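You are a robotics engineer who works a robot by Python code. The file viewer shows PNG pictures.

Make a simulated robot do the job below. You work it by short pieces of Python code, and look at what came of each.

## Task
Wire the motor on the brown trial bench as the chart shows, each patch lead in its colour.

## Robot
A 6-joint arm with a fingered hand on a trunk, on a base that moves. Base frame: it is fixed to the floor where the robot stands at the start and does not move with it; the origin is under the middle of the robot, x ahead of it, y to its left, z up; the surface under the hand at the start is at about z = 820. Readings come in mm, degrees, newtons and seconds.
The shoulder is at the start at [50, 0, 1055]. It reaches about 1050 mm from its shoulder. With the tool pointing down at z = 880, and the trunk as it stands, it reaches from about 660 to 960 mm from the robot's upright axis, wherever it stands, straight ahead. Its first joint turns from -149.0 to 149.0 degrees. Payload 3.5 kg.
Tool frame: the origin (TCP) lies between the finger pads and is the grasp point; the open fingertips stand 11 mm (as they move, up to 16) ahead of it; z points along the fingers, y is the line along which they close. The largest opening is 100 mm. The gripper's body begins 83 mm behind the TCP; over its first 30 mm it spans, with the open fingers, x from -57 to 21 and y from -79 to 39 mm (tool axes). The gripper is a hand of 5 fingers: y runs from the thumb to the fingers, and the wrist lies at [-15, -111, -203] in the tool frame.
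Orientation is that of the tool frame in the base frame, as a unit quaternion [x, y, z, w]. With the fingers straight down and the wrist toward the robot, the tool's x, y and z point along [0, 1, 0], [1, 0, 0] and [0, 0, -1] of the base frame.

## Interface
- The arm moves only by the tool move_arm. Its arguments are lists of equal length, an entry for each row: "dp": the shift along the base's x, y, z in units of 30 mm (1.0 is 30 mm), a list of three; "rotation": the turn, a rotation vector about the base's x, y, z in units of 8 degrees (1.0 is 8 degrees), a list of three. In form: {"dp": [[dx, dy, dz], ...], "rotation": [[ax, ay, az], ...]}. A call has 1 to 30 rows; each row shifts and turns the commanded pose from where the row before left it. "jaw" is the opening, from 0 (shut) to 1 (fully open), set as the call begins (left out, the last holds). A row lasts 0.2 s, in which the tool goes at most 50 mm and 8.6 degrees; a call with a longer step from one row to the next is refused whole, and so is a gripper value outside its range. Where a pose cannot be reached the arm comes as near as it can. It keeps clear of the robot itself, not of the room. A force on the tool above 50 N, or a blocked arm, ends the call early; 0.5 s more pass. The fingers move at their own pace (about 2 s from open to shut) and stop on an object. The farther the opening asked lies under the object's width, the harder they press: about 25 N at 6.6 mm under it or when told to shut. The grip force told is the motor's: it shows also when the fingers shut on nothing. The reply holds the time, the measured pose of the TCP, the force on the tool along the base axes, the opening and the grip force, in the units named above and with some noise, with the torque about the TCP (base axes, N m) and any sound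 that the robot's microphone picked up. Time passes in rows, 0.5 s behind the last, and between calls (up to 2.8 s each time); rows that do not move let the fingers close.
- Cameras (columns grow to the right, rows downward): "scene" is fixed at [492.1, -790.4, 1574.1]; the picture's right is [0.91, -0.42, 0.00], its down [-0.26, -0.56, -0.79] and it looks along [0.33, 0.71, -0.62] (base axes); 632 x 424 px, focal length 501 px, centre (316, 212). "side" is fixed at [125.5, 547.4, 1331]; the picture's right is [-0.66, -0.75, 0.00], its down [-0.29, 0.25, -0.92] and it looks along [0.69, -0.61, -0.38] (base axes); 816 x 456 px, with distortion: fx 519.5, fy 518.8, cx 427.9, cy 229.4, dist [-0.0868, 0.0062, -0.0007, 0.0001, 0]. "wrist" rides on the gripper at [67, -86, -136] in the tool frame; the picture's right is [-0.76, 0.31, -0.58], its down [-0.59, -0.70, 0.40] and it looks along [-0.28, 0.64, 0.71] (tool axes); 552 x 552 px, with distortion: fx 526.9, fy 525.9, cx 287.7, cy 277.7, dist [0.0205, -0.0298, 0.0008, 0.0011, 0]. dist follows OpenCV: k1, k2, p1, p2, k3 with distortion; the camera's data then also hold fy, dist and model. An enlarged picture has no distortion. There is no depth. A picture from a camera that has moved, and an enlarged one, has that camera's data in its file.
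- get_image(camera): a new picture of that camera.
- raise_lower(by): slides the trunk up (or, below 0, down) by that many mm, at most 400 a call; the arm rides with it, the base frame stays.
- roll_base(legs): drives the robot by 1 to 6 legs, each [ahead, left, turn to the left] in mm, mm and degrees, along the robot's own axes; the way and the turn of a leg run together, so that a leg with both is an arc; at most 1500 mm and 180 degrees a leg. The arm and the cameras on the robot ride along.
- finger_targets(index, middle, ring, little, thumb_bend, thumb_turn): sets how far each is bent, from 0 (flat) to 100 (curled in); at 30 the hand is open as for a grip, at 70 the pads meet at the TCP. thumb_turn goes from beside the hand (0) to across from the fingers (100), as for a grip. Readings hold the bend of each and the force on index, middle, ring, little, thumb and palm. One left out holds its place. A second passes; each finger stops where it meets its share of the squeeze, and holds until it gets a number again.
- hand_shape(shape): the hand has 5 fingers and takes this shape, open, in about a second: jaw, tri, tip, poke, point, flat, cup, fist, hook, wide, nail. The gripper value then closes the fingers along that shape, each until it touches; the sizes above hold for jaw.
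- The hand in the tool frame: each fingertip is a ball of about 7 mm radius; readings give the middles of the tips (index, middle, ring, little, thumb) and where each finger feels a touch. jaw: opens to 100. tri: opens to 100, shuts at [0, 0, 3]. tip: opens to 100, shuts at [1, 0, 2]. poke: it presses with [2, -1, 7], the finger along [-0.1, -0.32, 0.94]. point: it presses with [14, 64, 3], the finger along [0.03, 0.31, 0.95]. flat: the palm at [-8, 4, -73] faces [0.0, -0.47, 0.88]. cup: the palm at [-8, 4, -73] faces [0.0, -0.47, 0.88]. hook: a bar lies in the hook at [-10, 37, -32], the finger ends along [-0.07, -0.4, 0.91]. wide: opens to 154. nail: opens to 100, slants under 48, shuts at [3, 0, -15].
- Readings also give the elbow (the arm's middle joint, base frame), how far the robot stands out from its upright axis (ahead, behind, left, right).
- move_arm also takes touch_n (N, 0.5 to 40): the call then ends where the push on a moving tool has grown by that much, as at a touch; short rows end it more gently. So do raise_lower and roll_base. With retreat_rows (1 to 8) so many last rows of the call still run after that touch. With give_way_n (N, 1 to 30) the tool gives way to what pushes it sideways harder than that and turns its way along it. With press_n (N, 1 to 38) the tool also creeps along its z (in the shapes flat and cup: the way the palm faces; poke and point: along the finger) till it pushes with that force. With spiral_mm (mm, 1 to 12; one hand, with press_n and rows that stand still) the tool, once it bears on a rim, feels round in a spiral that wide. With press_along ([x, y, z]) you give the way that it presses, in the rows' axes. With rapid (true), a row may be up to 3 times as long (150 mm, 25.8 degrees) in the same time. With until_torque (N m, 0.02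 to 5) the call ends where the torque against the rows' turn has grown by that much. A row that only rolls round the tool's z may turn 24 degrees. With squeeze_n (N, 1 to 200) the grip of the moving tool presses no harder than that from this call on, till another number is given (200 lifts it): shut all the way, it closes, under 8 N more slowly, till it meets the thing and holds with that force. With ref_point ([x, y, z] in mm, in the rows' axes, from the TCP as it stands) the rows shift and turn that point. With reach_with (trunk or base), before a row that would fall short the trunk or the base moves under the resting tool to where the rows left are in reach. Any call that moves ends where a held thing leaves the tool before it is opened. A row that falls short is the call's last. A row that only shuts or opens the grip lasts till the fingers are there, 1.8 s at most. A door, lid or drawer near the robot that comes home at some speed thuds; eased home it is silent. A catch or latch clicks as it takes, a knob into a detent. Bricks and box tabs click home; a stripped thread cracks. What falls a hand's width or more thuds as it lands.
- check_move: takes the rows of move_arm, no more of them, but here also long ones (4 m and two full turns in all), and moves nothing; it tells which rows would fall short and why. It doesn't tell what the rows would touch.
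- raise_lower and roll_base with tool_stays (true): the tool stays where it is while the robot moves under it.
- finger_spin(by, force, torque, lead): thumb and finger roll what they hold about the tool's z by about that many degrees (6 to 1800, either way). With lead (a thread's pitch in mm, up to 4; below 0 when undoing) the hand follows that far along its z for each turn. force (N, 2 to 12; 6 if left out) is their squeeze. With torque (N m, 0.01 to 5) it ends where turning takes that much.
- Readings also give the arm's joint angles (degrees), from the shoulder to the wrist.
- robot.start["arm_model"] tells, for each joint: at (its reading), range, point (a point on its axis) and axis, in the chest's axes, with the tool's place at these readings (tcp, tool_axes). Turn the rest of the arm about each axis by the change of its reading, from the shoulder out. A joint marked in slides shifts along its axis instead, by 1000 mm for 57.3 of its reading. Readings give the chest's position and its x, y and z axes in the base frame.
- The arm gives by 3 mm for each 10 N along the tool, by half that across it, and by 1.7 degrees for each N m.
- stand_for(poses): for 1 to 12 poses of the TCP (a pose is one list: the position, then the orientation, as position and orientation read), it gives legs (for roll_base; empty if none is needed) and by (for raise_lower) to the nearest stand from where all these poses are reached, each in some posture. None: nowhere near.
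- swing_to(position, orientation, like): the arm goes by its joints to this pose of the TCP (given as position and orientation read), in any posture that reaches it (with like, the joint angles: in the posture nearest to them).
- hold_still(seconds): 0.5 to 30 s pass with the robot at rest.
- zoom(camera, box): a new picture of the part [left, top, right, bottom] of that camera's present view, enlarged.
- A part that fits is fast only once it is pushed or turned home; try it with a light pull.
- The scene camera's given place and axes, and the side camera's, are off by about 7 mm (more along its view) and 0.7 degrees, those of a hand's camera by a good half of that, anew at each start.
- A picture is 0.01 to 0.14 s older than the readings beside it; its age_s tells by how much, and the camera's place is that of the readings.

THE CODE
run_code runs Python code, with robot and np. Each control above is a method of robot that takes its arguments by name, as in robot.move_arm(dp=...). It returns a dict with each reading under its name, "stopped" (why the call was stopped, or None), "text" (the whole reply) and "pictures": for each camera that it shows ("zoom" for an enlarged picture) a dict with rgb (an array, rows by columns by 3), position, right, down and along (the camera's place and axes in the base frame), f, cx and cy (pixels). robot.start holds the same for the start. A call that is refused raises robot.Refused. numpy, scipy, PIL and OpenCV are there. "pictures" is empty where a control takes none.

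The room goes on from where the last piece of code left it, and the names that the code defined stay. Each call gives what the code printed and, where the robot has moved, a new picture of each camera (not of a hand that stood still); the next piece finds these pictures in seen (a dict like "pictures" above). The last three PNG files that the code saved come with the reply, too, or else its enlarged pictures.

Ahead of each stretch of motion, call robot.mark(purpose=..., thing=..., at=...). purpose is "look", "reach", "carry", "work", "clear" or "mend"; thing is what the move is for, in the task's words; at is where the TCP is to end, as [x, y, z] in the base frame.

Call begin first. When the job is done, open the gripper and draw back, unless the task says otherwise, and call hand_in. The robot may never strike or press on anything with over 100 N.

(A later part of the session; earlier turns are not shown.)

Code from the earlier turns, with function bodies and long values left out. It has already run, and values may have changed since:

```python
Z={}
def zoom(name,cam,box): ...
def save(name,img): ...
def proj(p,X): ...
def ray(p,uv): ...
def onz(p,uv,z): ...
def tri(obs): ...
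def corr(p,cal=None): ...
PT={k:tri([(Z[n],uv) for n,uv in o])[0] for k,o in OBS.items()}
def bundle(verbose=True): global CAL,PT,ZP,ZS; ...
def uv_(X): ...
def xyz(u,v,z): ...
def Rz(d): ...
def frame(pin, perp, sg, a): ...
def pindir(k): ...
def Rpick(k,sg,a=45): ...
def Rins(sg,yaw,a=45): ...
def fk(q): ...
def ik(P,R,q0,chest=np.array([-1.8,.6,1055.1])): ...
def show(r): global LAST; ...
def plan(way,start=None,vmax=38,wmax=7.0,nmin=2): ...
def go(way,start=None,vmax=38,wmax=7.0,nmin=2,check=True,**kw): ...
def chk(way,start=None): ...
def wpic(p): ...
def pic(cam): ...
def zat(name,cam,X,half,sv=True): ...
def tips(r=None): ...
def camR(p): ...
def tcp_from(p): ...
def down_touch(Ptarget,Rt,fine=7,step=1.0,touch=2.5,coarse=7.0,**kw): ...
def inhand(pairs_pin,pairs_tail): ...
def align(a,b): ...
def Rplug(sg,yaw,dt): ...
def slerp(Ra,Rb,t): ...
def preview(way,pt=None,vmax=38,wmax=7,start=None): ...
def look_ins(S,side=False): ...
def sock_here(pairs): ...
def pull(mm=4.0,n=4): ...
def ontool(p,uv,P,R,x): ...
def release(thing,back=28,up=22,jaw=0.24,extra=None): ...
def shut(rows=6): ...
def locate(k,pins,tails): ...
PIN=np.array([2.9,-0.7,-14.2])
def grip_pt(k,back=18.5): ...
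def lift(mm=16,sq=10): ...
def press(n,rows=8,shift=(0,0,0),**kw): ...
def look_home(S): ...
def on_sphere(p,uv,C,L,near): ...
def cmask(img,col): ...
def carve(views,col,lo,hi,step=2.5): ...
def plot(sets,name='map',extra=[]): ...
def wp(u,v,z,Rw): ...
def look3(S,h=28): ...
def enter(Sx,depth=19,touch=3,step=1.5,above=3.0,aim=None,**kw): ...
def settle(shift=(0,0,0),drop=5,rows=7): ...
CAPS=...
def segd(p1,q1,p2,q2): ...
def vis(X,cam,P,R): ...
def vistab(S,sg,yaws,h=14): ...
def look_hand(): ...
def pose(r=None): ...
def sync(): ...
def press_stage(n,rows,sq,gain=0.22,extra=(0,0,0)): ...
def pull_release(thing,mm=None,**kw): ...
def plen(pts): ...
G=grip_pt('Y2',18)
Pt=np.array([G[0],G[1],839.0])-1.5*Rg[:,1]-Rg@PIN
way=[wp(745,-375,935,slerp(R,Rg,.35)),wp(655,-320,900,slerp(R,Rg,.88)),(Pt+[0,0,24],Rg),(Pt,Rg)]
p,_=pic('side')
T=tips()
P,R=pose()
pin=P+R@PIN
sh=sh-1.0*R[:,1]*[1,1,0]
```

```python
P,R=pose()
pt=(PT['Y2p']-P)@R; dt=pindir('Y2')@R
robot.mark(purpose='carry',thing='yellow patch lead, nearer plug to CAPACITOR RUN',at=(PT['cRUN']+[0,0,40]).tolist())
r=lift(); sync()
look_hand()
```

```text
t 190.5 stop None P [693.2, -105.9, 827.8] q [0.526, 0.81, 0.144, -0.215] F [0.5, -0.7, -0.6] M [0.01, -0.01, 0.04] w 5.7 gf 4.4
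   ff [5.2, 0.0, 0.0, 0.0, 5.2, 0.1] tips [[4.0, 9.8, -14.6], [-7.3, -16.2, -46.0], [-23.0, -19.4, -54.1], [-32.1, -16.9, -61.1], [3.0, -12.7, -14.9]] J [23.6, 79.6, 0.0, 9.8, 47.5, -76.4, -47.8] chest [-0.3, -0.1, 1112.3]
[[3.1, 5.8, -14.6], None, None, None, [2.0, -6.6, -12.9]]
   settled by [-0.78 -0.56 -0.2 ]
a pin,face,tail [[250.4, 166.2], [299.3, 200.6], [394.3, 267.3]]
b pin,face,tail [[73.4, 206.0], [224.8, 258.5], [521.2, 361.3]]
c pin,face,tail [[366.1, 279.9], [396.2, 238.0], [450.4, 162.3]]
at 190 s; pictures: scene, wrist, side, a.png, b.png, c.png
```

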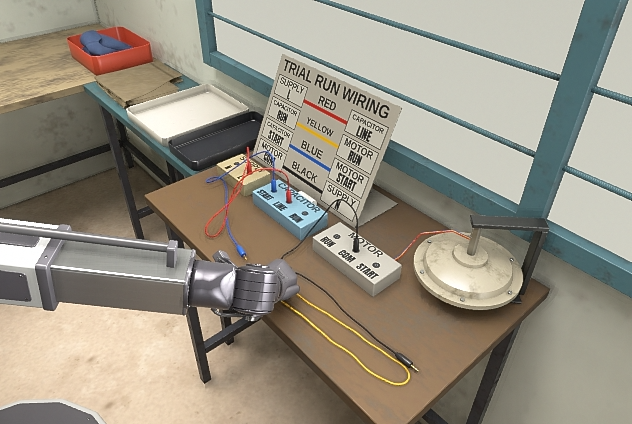

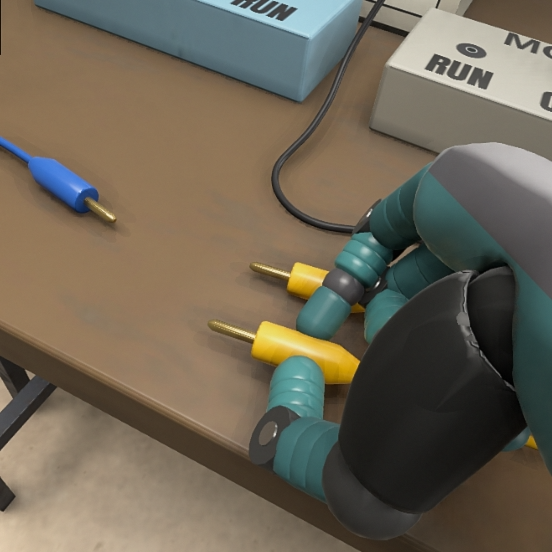

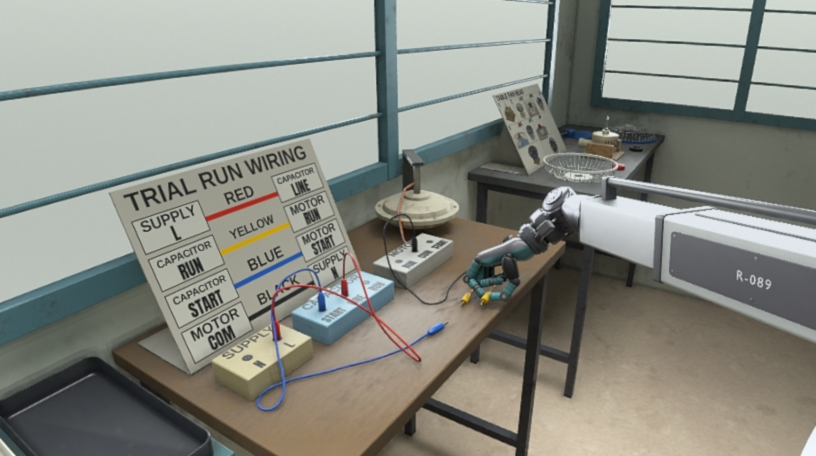

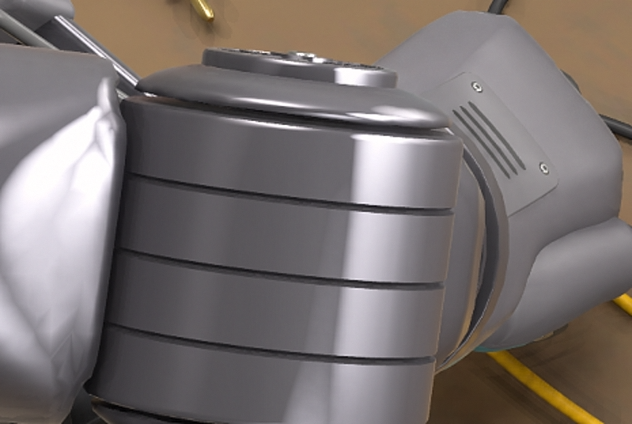

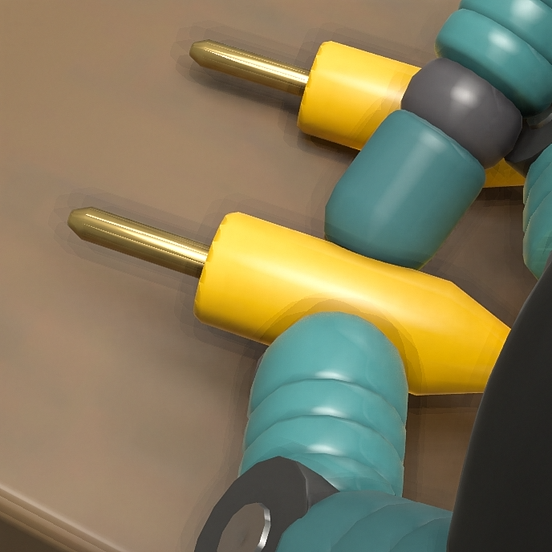

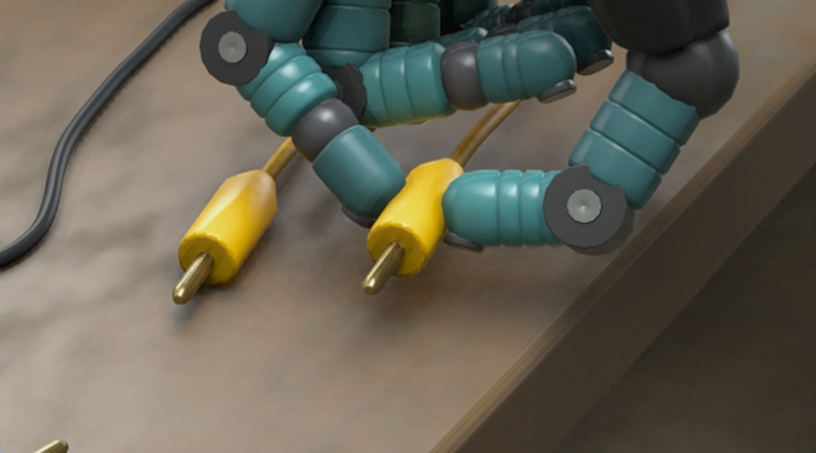

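```python
pt,dt=inhand([('b',(68,219)),('c',(368,290))],[('b',(516,368)),('c',(456,166))])
S=PT['cRUN']
vistab(S,+1,[-20,-10,0,10,20])
print(CAPS)
```

```text
pin [ 631.49 -266.48  839.59] [0.02 0.02] tail [ 637.6  -318.13  841.28] [0.26 0.26] len 52.0 dir uvz [-0.12  0.99 -0.03] | tool pin [31.43  0.37  4.31] dir [0.85 0.02 0.53]
-20 {'scene': (-1, 6), 'side': (15, -7)} [  10.   60.  -44. -143.]
-10 {'scene': (-6, 2), 'side': (13, -7)} [  11.   64.  -54. -150.]
0 {'scene': (-4, -2), 'side': (10, -4)} [  13.   65.  -65. -156.]
10 {'scene': (-33, -17), 'side': (7, -2)} [  15.   65.  -75. -161.]
20 {'scene': (-28, -22), 'side': (7, -2)} [  16.   65.  -85. -165.]
[((3.5, 11, -17), (4, 24, -26), 7.5), ((4, 24, -26), (5, 46, -38), 8.5), ((5, 46, -38), (8, 35, -78), 9), ((-10, 30, -80), (-10, 32, -32), 9), ((-10, 32, -32), (-8, -15, -46), 8), ((-28, 27, -80), (-27, 28, -35), 9), ((-27, 28, -35), (-23, -19, -53), 8), ((-45, 22, -82), (-43, 20, -44), 8.5), ((-43, 20, -44), (-32, -17, -61), 7.5), ((3, -12, -17), (3, -35, -21), 8.5), ((3, -35, -21), (0, -50, -50), 10), ((0, -50, -50), (0, -40, -95), 16), ((5, 25, -85), (0, -40, -122), 17), ((-18, 22, -88), (-15, -45, -125), 19), ((-42, 18, -88), (-32, -42, -122), 17), ((-15, -50, -125), (-15, -100, -190), 33), ((-15, -111, -203), (-15, -112, -204), 48)]
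at 190 s; pictures: none, as the robot has not moved
```

```python
P,R=pose(); Ri=Rplug(+1,4,dt); Pe=S+[0,0,13]-Ri@pt
print(uv_(Pe+Ri@PIN))
e=uv_(Pe+Ri@PIN)
way=[wp(645,-296,885,slerp(R,Ri,.14)),wp(700,-255,955,slerp(R,Ri,.52)),wp(785,-205,975,slerp(R,Ri,.9)),wp(e[0]-6,e[1],945,Ri),(Pe,Ri)]
preview(way,pt,vmax=24,wmax=6.5)
```

```text
[ 839.16 -192.37  907.94]
0 pinch [ 636. -300.  847.] pin [ 632. -266.  844.] cam [ 549. -316.  982.] wrist [ 540. -423. 1001.] little [ 675. -355.  857.] [ 24.  80.  10.  48. -76. -49.]
2 pinch [ 642. -297.  876.] pin [ 635. -265.  869.] cam [ 542. -311. 1002.] wrist [ 541. -416. 1030.] little [ 685. -346.  896.] [ 23.  83.   9.  49. -76. -58.]
4 pinch [ 653. -291.  902.] pin [ 643. -261.  891.] cam [ 537. -305. 1015.] wrist [ 545. -406. 1056.] little [ 698. -332.  934.] [ 22.  85.   9.  50. -76. -68.]
6 pinch [ 667. -280.  925.] pin [ 655. -253.  910.] cam [ 539. -297. 1023.] wrist [ 553. -391. 1076.] little [ 711. -311.  967.] [ 21.  87.   9.  52. -75. -79.]
8 pinch [ 684. -267.  944.] pin [ 671. -243.  923.] cam [ 546. -290. 1026.] wrist [ 563. -376. 1091.] little [ 725. -286.  995.] [ 19.  88.   9.  54. -74. -89.]
10 pinch [ 702. -253.  956.] pin [ 690. -234.  931.] cam [ 558. -286. 1022.] wrist [ 576. -361. 1099.] little [ 738. -262. 1014.] [  17.   89.    9.   56.  -73. -101.]
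12 pinch [ 723. -239.  965.] pin [ 712. -224.  937.] cam [ 575. -285. 1015.] wrist [ 590. -348. 1102.] little [ 750. -237. 1028.] [  15.   89.    9.   58.  -73. -113.]
14 pinch [ 746. -224.  972.] pin [ 738. -214.  941.] cam [ 599. -284. 1007.] wrist [ 609. -335. 1103.] little [ 763. -211. 1037.] [  14.   89.    9.   60.  -72. -126.]
16 pinch [ 773. -210.  975.] pin [ 768. -204.  942.] cam [ 631. -285.  998.] wrist [ 632. -323. 1100.] little [ 779. -188. 1039.] [  12.   89.   10.   62.  -72. -137.]
18 pinch [ 810. -197.  966.] pin [ 809. -195.  932.] cam [ 675. -286.  980.] wrist [ 667. -314. 1085.] little [ 806. -169. 1028.] [  10.   88.   12.   63.  -71. -149.]
20 pinch [ 837. -192.  932.] pin [ 837. -192.  898.] cam [ 706. -287.  944.] wrist [ 694. -311. 1049.] little [ 828. -161.  992.] [   8.   85.   13.   65.  -70. -156.]
22 pinch [ 839. -192.  908.] pin [ 840. -192.  874.] cam [ 708. -287.  919.] wrist [ 696. -311. 1025.] little [ 830. -161.  968.] [   8.   83.   14.   65.  -69. -158.]
every row is in reach
at 190 s; pictures: scene, wrist, side
```

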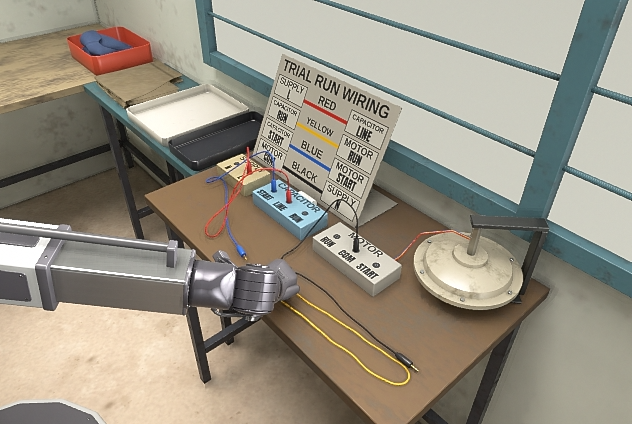

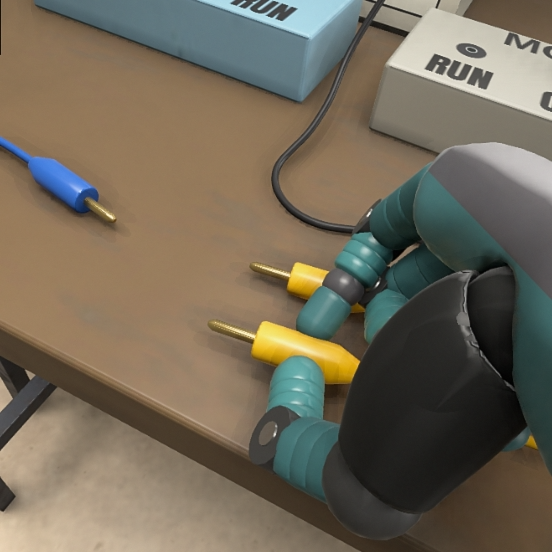

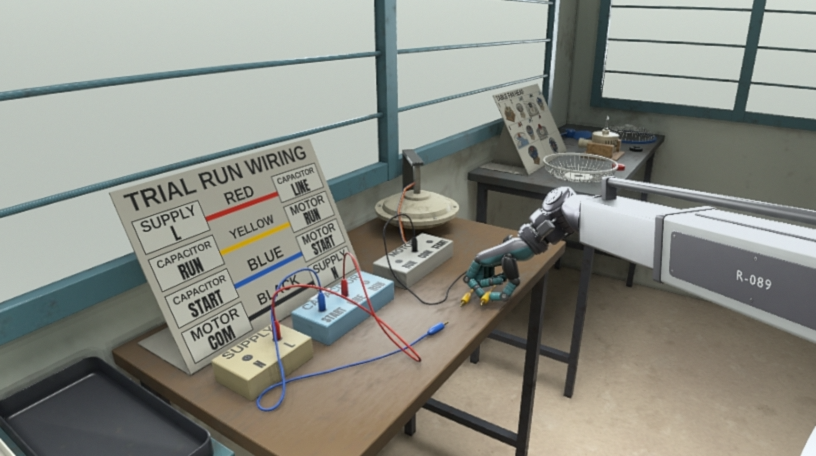

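```python
robot.mark(purpose='carry',thing='yellow patch lead, nearer plug to CAPACITOR RUN',at=Pe.tolist())
r=go(way,vmax=24,wmax=6.5,squeeze_n=10,jaw=0.0); print(r.get('touch'))
sync(); look3(S)
```

```text
t 195.5 stop None P [873.1, 54.6, 902.9] q [-0.158, 0.86, 0.076, 0.479] F [0.0, -0.3, 0.4] M [0.04, 0.03, -0.02] w 5.6 gf 4.6
   ff [5.1, 0.0, 0.1, 0.0, 5.0, 0.1] tips [[4.0, 9.8, -14.6], [-8.0, -15.4, -44.7], [-23.0, -17.6, -53.5], [-31.1, -16.8, -60.7], [3.0, -12.7, -14.9]] J [8.4, 83.0, 0.0, 13.7, 65.1, -68.9, -157.9] chest [0.0, 0.3, 1112.4]
   rows 23 err [ 1.07 -0.35  0.01] [-0.24  0.01 -0.06]
[[2.9, 6.1, -14.4], None, None, None, [3.0, -5.6, -12.7]]
   settled by [-0.06 -0.32 -0.25]
a sock,pin,tail [[316.3, 279.3], [319.9, 249.3], [318.7, 120.3]]
b sock,pin,tail [[77.6, 208.9], [163.6, 248.6], [549.4, 378.8]]
c sock,pin,tail [[414.4, 317.8], [412.5, 273.7], [403.3, 99.2]]
at 196 s; pictures: scene, wrist, side, a.png, b.png, c.png
```

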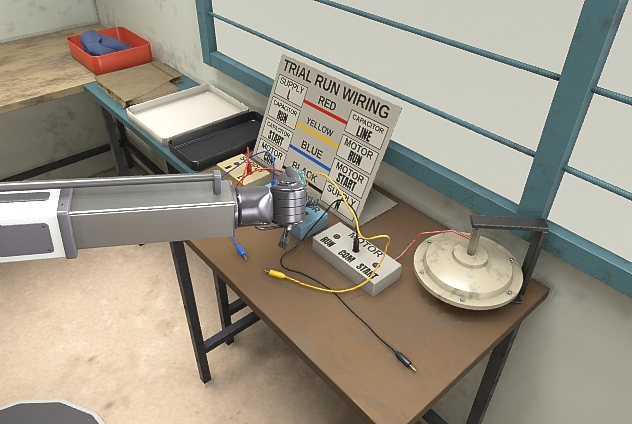

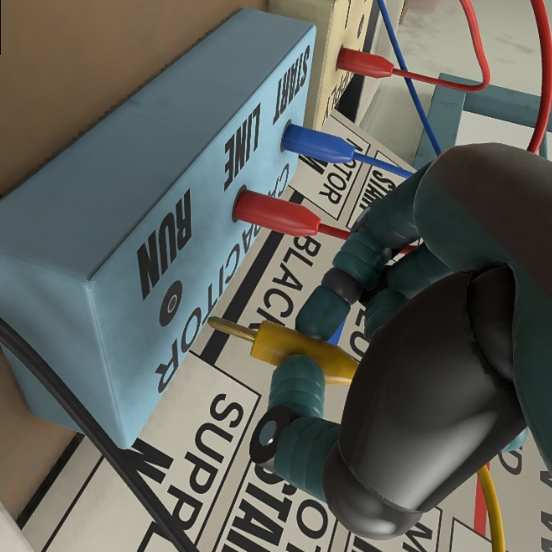

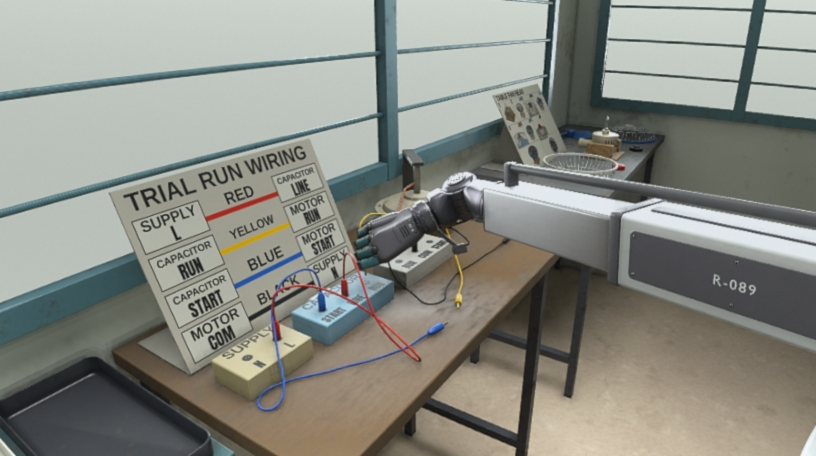

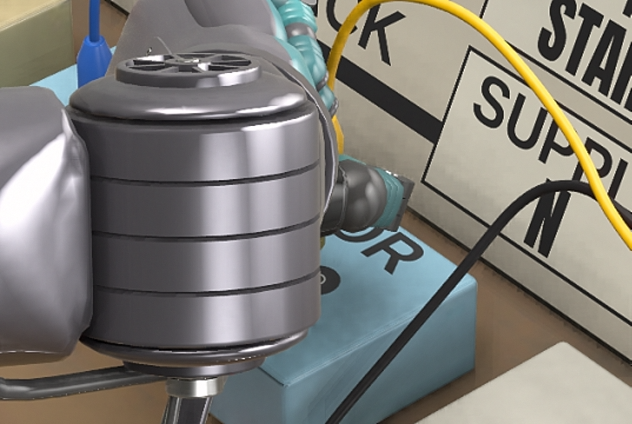

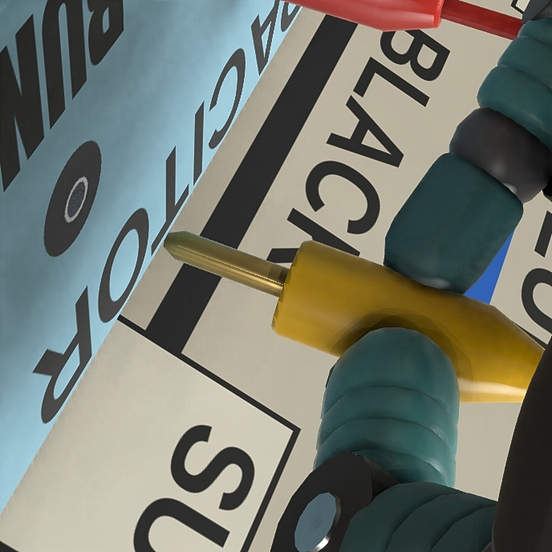

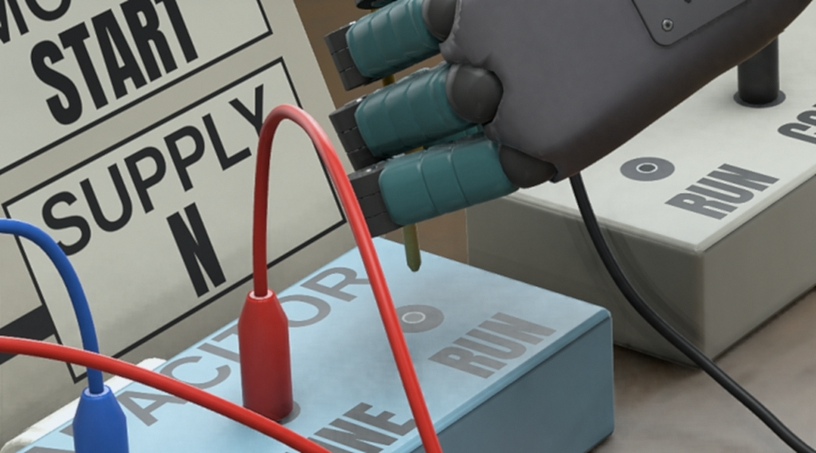

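```python
P,R=pose()
X,e=tri([(corr(Z['b']),(166,241)),(corr(Z['c']),(415,271))]); print(uv_(X),e, uv_(P+R@pt))
Sx=sock_here([('b',(76,201)),('c',(415,317))]); print(uv_(S))
F,e=tri([(corr(Z['b']),(286,283)),(corr(Z['c']),(409,212))]); print(uv_(F),e,uv_((X-F)/np.linalg.norm(X-F)),uv_(R@dt))
```

```text
[ 839.35 -192.74  874.35] [np.float64(0.4807859483059861), np.float64(0.48078594830621785)] [ 840.53 -192.86  873.7 ]
socket [ 839.07 -191.51  860.95] [0.5 0.5]
[ 839.77 -191.83  860.92]
[ 840.23 -192.55  891.37] [np.float64(1.0135903713271377), np.float64(1.013590371327039)] [-0.05 -0.01 -1.  ] [-0. -0. -1.]
at 196 s; pictures: none, as the robot has not moved
```

```python
pt=(X-P)@R
robot.mark(purpose='work',thing='yellow patch lead plug into CAPACITOR RUN',at=(Sx-[0,0,18]-R@pt).tolist())
r=enter(Sx)
look_home(Sx)
```

```text
t 199.0 stop stopped in row 12: the force on the tool changed by as much as was asked; the commanded pose now lies on the row's line, as far along as the tool got P [872.4, 56.5, 883.9] q [-0.158, 0.86, 0.077, 0.478] F [0.3, -1.6, 0.9] M [-0.06, 0.01, 0.06] w 6.1 gf 6.2
   ff [7.0, 0.0, 0.0, 0.1, 7.5, 0.0] tips [[3.8, 10.4, -16.4], [-8.4, -15.1, -48.7], [-23.0, -18.9, -54.9], [-32.2, -16.9, -62.5], [3.0, -12.7, -14.9]] J [8.3, 81.5, 0.0, 13.8, 65.6, -68.1, -159.3] chest [-0.1, 0.2, 1112.3]
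   pin vs socket [ 0.23  1.12 -5.33] touch [[3.3, 5.7, -13.9], None, None, None, [3.3, -6.1, -12.2]] []
c [[317.0, 296.4], [315.9, 151.5]]
d [[114.3, 221.9], [487.0, 347.6]]
at 199 s; pictures: scene, wrist, side, c.png, d.png
```

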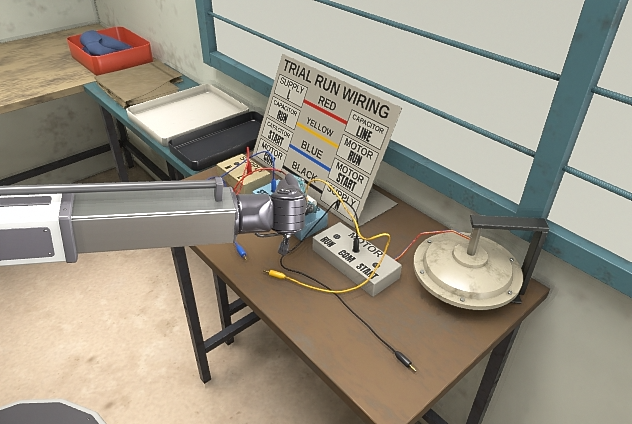

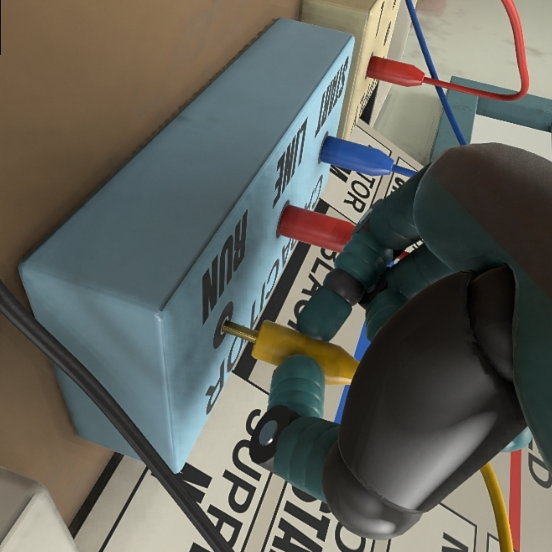

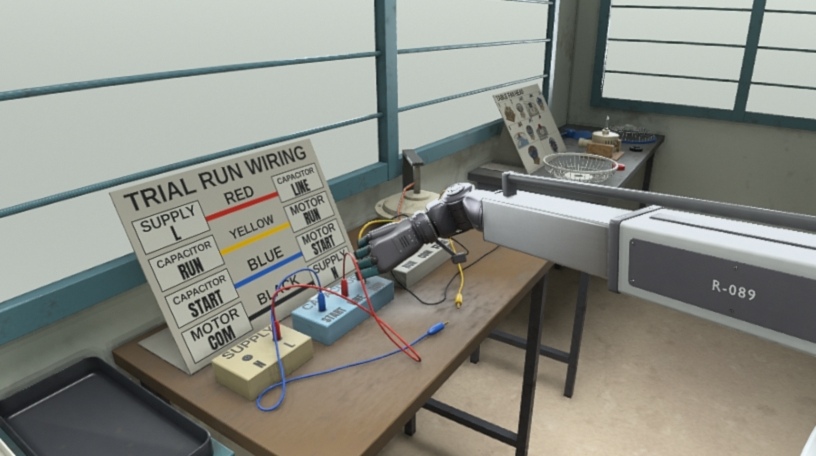

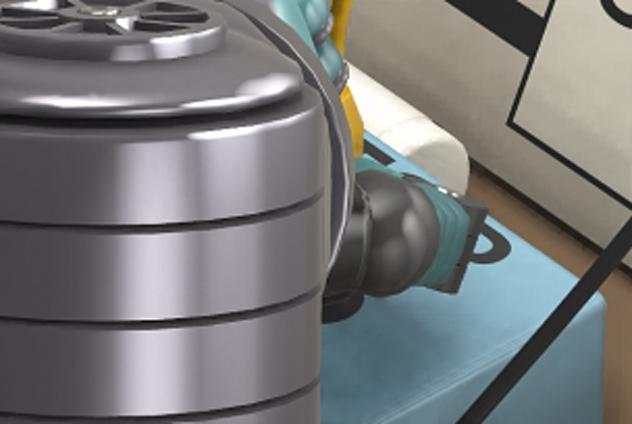

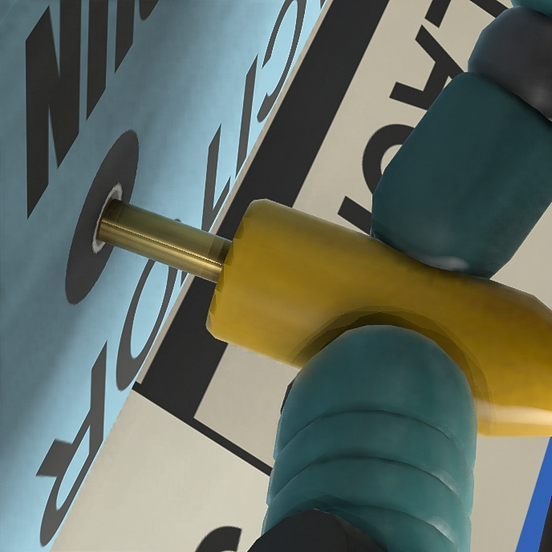

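```python
r=press(17,rows=10,shift=(0.1,-0.7,0),squeeze_n=25,jaw=0.0)
look_home(Sx)
```

```text
t 201.2 stop None P [870.8, 53.9, 873.3] q [-0.158, 0.86, 0.077, 0.478] F [-2.8, -0.8, 14.5] M [-0.07, 0.12, -0.03] w 4.9 gf 25.1
   ff [26.9, 0.0, 0.0, 0.1, 27.0, 0.1] tips [[3.7, 8.7, -16.4], [-7.4, -15.4, -49.2], [-23.0, -18.9, -54.9], [-32.2, -16.8, -62.3], [1.6, -11.2, -14.8]] J [8.5, 80.5, 0.0, 13.9, 65.9, -67.9, -160.3] chest [-1.9, -0.0, 1112.7]
   dz -10.6 pin vs socket [ -2.04  -0.93 -15.93] touch [[2.9, 6.5, -12.9], None, None, None, [1.6, -5.5, -11.1]] ['mean force: [-2.7, -2.07, 11.07]']
c [[317.0, 296.4], [315.9, 151.5]]
d [[114.5, 221.4], [486.6, 347.5]]
at 202 s; pictures: scene, wrist, side, c.png, d.png
```

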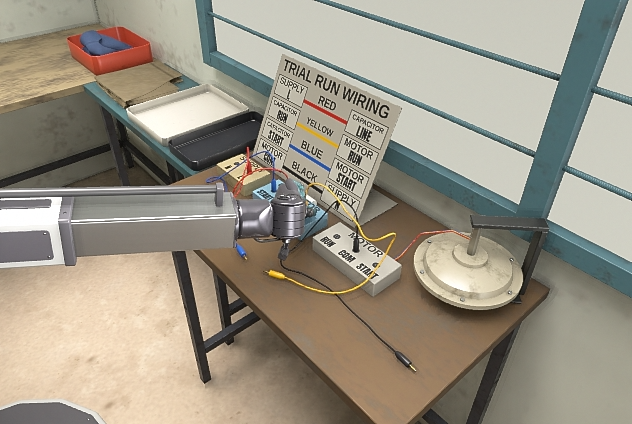

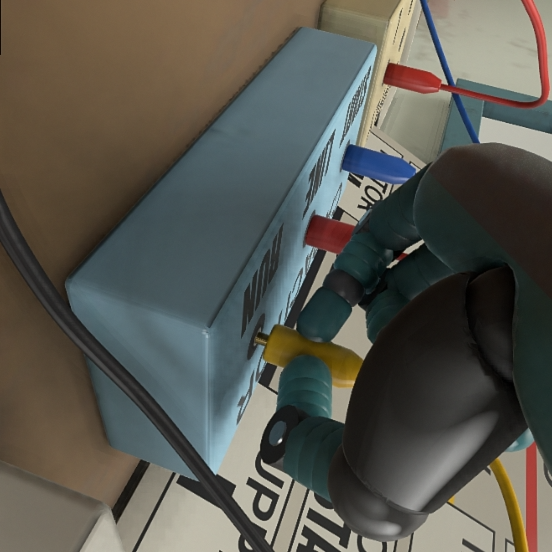

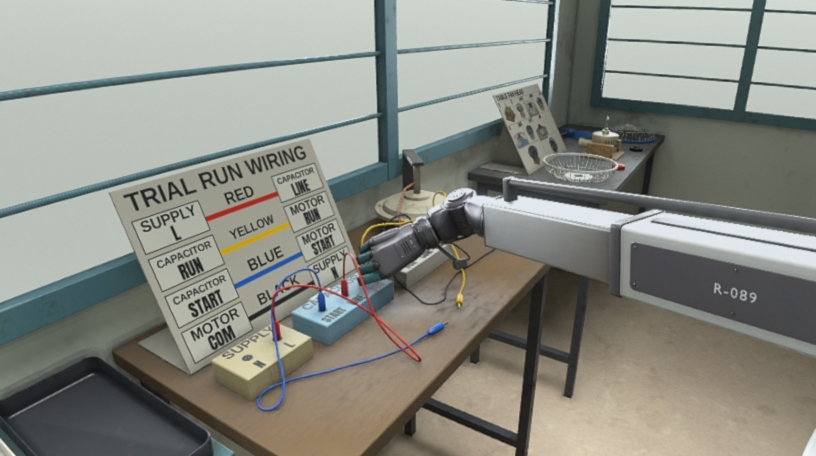

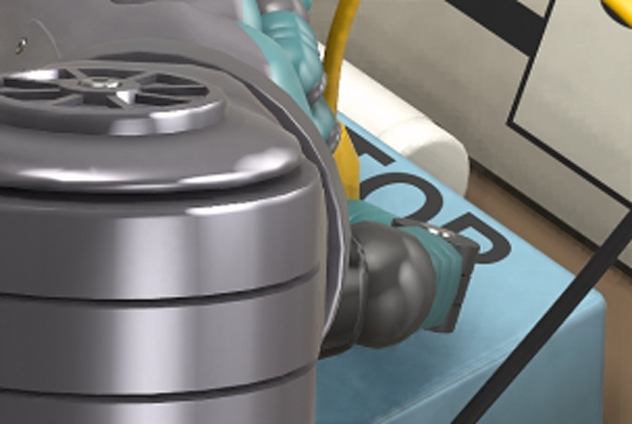

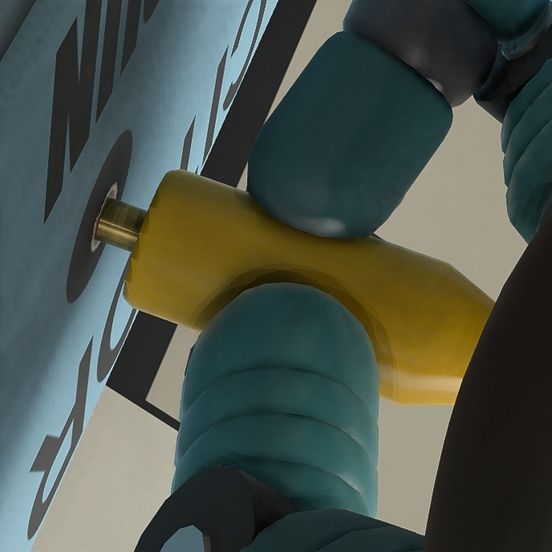

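```python
r=press(19,rows=8,shift=(-1.1,-0.3,0))
look_home(Sx)
```

```text
t 204.2 stop None P [869.8, 52.8, 867.6] q [-0.158, 0.86, 0.076, 0.479] F [-3.4, -4.6, 15.1] M [-0.08, 0.09, 0.0] w 4.2 gf 25.0
   ff [26.0, 0.0, 0.1, 0.0, 27.9, 0.0] tips [[3.7, 8.7, -16.4], [-7.4, -15.4, -49.2], [-23.0, -18.9, -54.9], [-32.2, -16.8, -62.3], [1.7, -11.0, -15.2]] J [8.5, 80.1, 0.0, 13.9, 66.0, -67.7, -160.7] chest [-2.0, -0.2, 1112.7]
   dz -5.7 pin vs socket [ -3.26  -1.75 -21.65] touch [[1.7, 6.0, -11.5], None, None, None, [3.7, -6.0, -9.3]] ['mean force: [-0.72, -3.9, 15.51]', 'heard: snap']
c [[317.0, 296.4], [315.9, 151.5]]
d [[114.4, 221.4], [487.1, 347.7]]
at 205 s; pictures: scene, wrist, side, c.png, d.png
```

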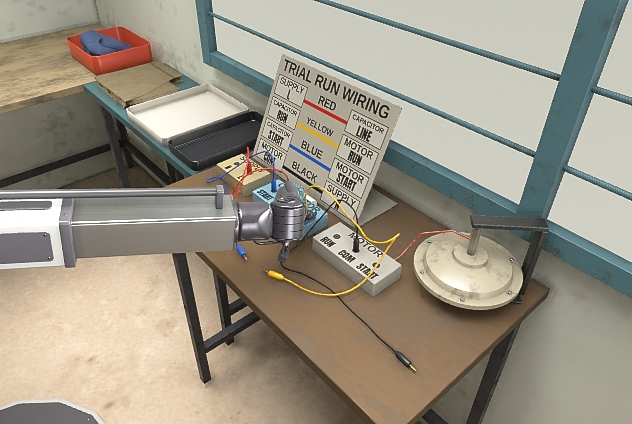

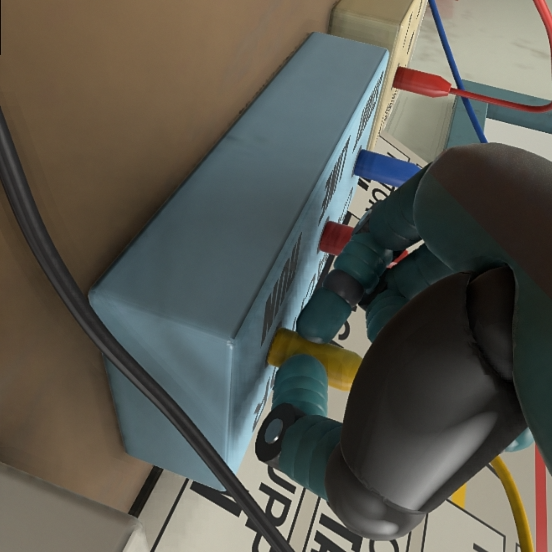

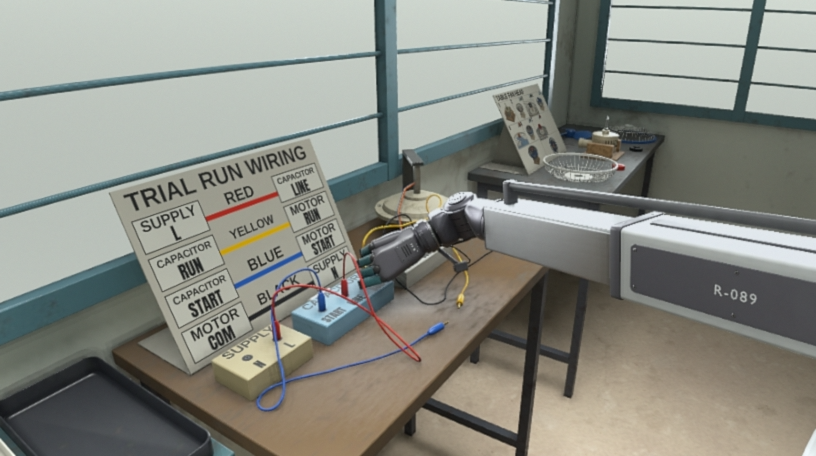

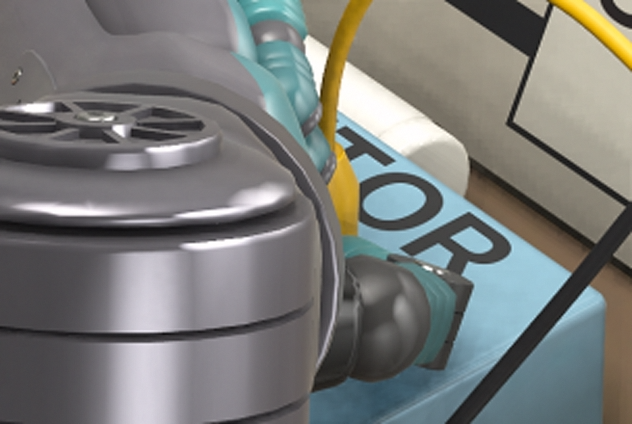

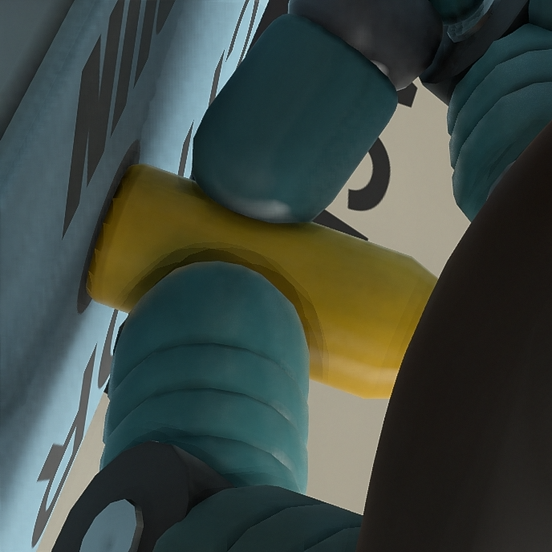

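```python
robot.mark(purpose='work',thing='light pull on the yellow plug in CAPACITOR RUN',at=(pose()[0]+[0,0,3]).tolist())
ok=pull_release('yellow patch lead plug in CAPACITOR RUN',back=34,up=22,jaw=0.21)
zat('a','scene',xyz(780,-400,860),100); zat('c','side',xyz(780,-400,860),70)
```

```text
t 206.7 stop None P [871.2, 56.2, 868.6] q [-0.16, 0.86, 0.076, 0.479] F [-3.0, -2.4, -2.4] M [-0.05, -0.07, 0.02] w 3.8 gf 24.7
   ff [22.5, 0.0, 0.0, 0.1, 24.0, 0.0] tips [[3.7, 8.7, -16.4], [-7.4, -15.4, -49.2], [-23.0, -18.9, -54.9], [-32.2, -16.8, -62.3], [4.2, -10.8, -14.2]] J [8.5, 80.3, 0.0, 13.9, 65.9, -67.8, -160.7] chest [-0.8, -0.2, 1112.9]
   dz 1.0 ['mean force: [-3.45, -3.13, -3.07]']
holds True [-3.45, -3.13, -3.07] 8.857142857142858
t 210.2 stop None P [840.6, 44.0, 891.4] q [-0.157, 0.859, 0.078, 0.482] F [0.8, -0.4, 0.0] M [-0.03, 0.01, -0.01] w 21.2 gf 0.0
   ff [0.0, 0.1, 0.0, 0.1, 0.0, 0.1] tips [[3.8, 17.7, -13.8], [-8.6, -11.6, -32.4], [-23.8, -16.6, -40.6], [-33.0, -15.7, -49.4], [1.9, -17.4, -15.4]] J [9.8, 81.7, 0.0, 12.0, 65.9, -69.5, -160.1] chest [-0.8, 0.0, 1112.9]
at 210 s; pictures: scene, wrist, side, a.png, c.png
```

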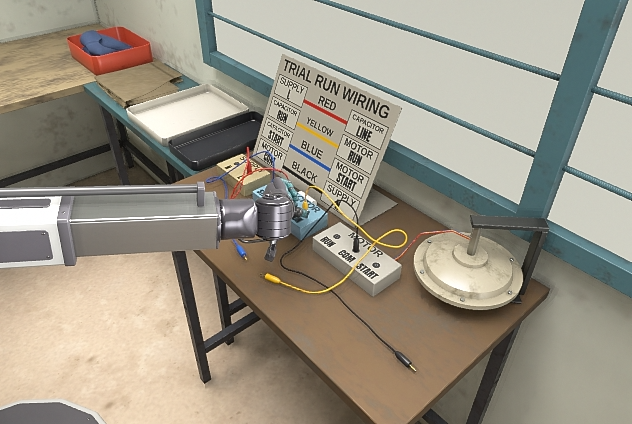

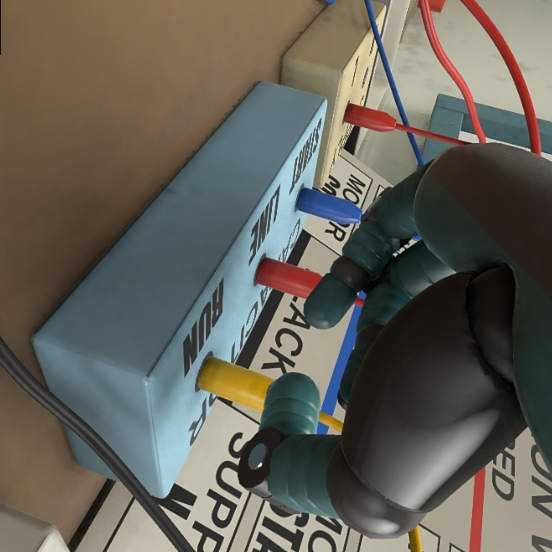

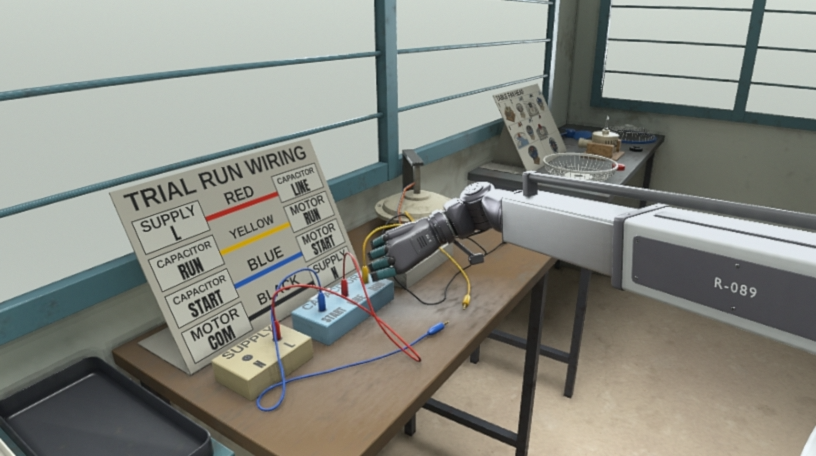

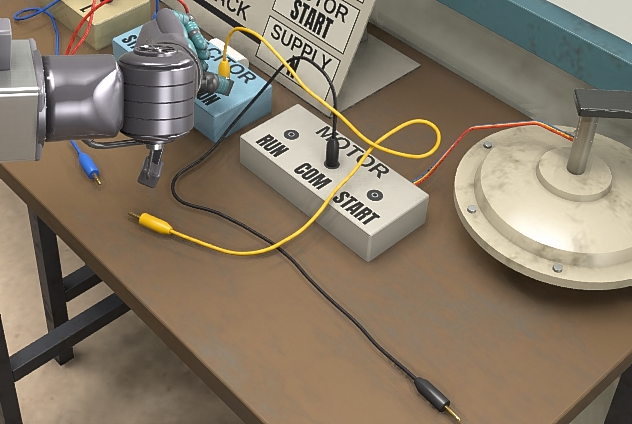

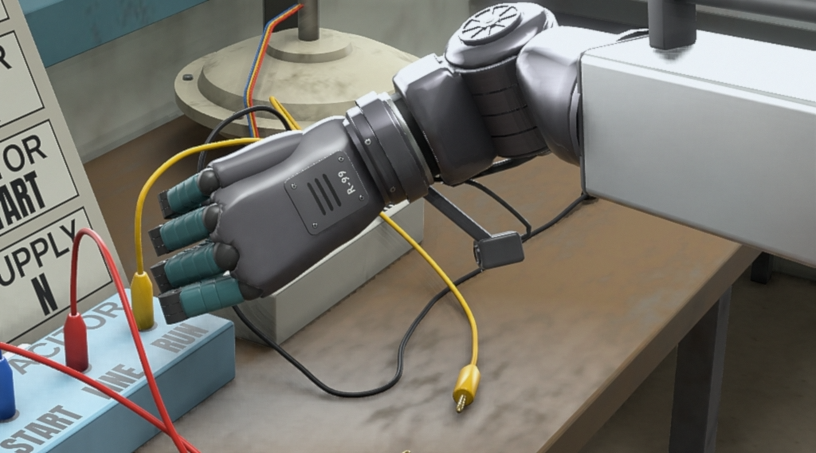

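```python
C=xyz(655,-315,828)
zat('a','scene',C,20); zat('c','side',C,20)
zat('b','scene',xyz(820,-350,910),55)
for n in 'ac': print(n,proj(corr(Z[n]),[C]).round(1).tolist())
```

```text
a [[316.3, 212.4]]
c [[406.6, 225.1]]
at 210 s; pictures: a.png, c.png, b.png
```

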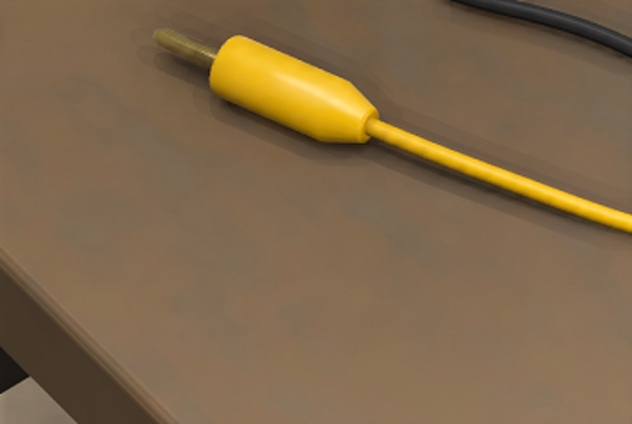

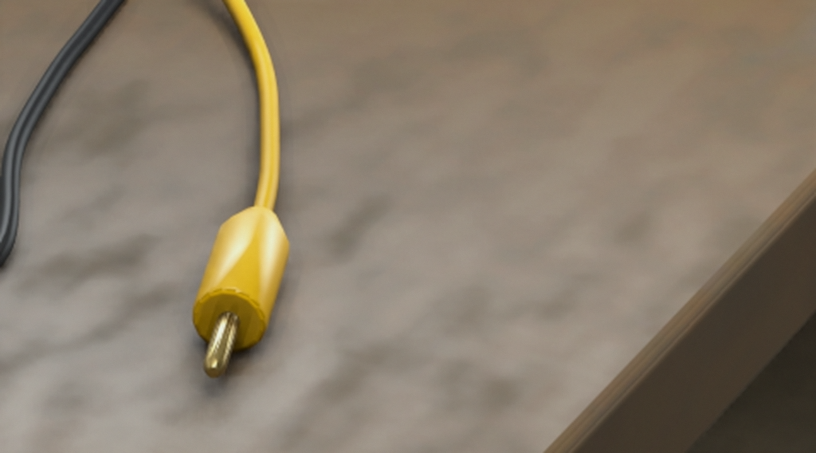

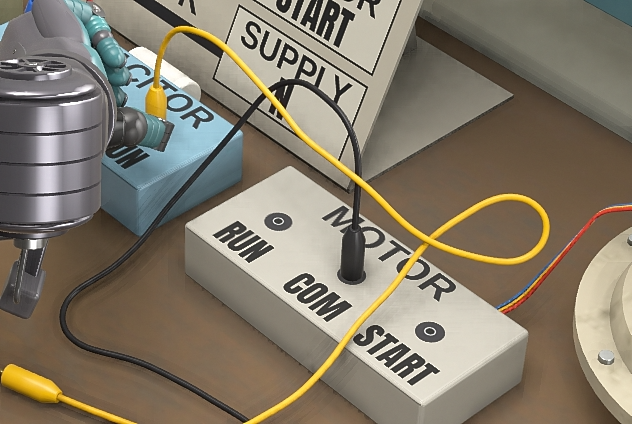

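```python
locate('Y1',[('a',(154,34)),('c',(214,371))],[('a',(371,126)),('c',(264,212))])
print(uv_(pindir('Y1')))
G=grip_pt('Y1',17.5); Rg=Rpick('Y1',+1,32)
P,R=pose(); print(uv_(P+R@PIN), uv_(G))
g=uv_(G)
Pt=xyz(g[0],g[1],839)-Rg@PIN
way=[wp(765,-205,915,slerp(R,Rg,.12)),wp(700,-245,925,slerp(R,Rg,.5)),wp(g[0]+4,g[1]+6,885,slerp(R,Rg,.93)),wp(g[0],g[1],858,Rg),(Pt,Rg)]
preview(way,vmax=25,wmax=7)
```

```text
Y1 [ 660.22 -254.87  827.65] [0.09 0.09] [ 677.   -304.21  828.84] [0.27 0.27] 52.12569843439415
[-0.32  0.95  0.  ]
[ 805.89 -194.09  896.38] [ 671.37 -287.64  828.84]
0 pinch [ 799. -196.  900.] pin  cam [ 667. -288.  912.] wrist [ 656. -313. 1017.] little [ 792. -165.  960.] [  10.   82.   12.   65.  -69. -158.]
2 pinch [ 765. -205.  915.] pin  cam [ 626. -285.  939.] wrist [ 627. -320. 1042.] little [ 769. -181.  979.] [  12.   84.   10.   63.  -71. -145.]
4 pinch [ 737. -218.  920.] pin  cam [ 594. -283.  959.] wrist [ 608. -331. 1056.] little [ 755. -203.  984.] [  13.   85.   10.   60.  -72. -130.]
6 pinch [ 716. -232.  923.] pin  cam [ 574. -284.  980.] wrist [ 596. -345. 1067.] little [ 746. -227.  984.] [  15.   86.    9.   57.  -74. -115.]
8 pinch [ 701. -244.  925.] pin  cam [ 564. -287. 1001.] wrist [ 592. -361. 1076.] little [ 741. -251.  980.] [  16.   87.    9.   54.  -77. -101.]
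10 pinch [ 691. -256.  923.] pin  cam [ 564. -291. 1017.] wrist [ 594. -376. 1077.] little [ 739. -273.  969.] [ 17.  87.  10.  52. -79. -88.]
12 pinch [ 685. -266.  913.] pin  cam [ 571. -298. 1024.] wrist [ 598. -393. 1069.] little [ 736. -295.  947.] [ 18.  86.  11.  50. -81. -75.]
14 pinch [ 679. -276.  896.] pin  cam [ 581. -309. 1021.] wrist [ 602. -411. 1051.] little [ 731. -315.  918.] [ 19.  85.  12.  49. -83. -63.]
16 pinch [ 672. -287.  863.] pin  cam [ 594. -324. 1000.] wrist [ 604. -432. 1014.] little [ 720. -335.  870.] [ 21.  82.  13.  48. -85. -51.]
18 pinch [ 671. -288.  839.] pin  cam [ 594. -325.  976.] wrist [ 604. -432.  990.] little [ 720. -335.  846.] [ 21.  80.  13.  48. -84. -52.]
every row is in reach
at 210 s; pictures: scene, wrist, side
```

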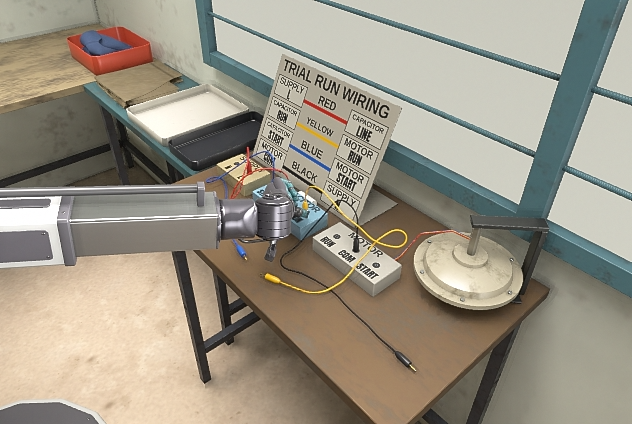

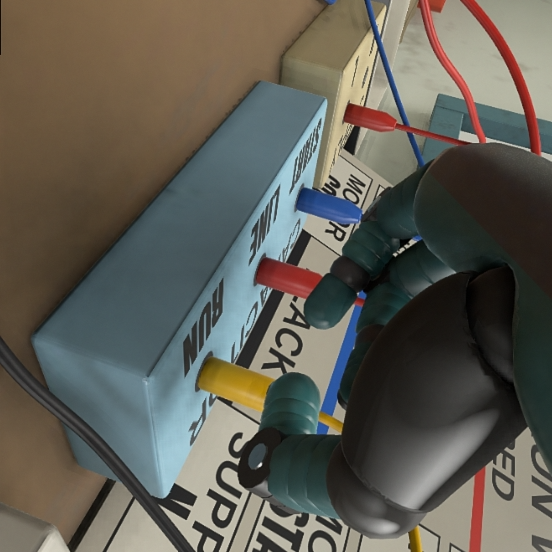

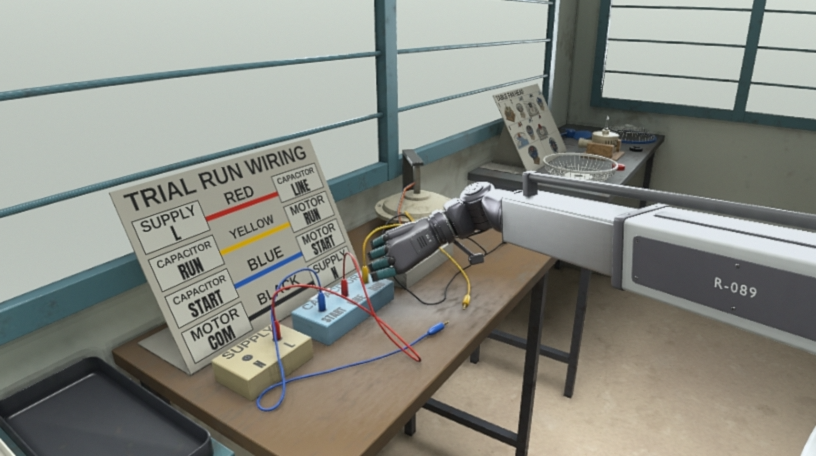

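```python
robot.mark(purpose='reach',thing='yellow patch lead, free plug',at=Pt.tolist())
r=go(way,vmax=25,wmax=7)
sync()
zat('b','wrist',G,110); zat('c','side',G,22); zat('d','side',xyz(820,-350,900),55)
T=tips()
for n in 'bc': print(n,proj(corr(Z[n]),[PT['Y1p'],PT['Y1t'],G,T[0],T[4]]).round(1).tolist())
print([uv_(t) for t in T])
```

```text
t 214.5 stop None P [721.3, -84.4, 827.2] q [0.443, 0.852, 0.132, -0.246] F [-0.8, 0.3, 0.4] M [0.0, 0.01, -0.05] w 21.2 gf 0.1
   ff [0.0, 0.1, 0.0, 0.1, 0.0, 0.0] tips [[3.8, 17.7, -13.8], [-8.6, -11.6, -32.4], [-23.8, -16.6, -40.6], [-33.0, -15.7, -49.4], [1.9, -17.4, -15.4]] J [20.9, 79.9, 0.0, 12.9, 48.2, -84.0, -52.2] chest [-0.9, -0.3, 1113.0]
   rows 19 err [-1.35 -0.29  1.78] [ 0.57 -0.09 -0.06]
   settled by [-0.79 -1.36 -2.75]
b [[33.1, 203.4], [404.4, 317.7], [276.1, 276.5], [312.1, 121.9], [251.7, 348.9]]
c [[375.5, 324.6], [421.7, 180.3], [406.7, 225.4], [317.6, 161.6], [505.6, 176.8]]
[array([ 687.03, -280.83,  841.01]), array([ 665.79, -309.61,  849.86]), array([ 666.59, -327.53,  848.6 ]), array([ 671.43, -339.07,  851.1 ]), array([ 654.58, -294.43,  841.1 ])]
at 214 s; pictures: scene, wrist, side, b.png, c.png, d.png
```

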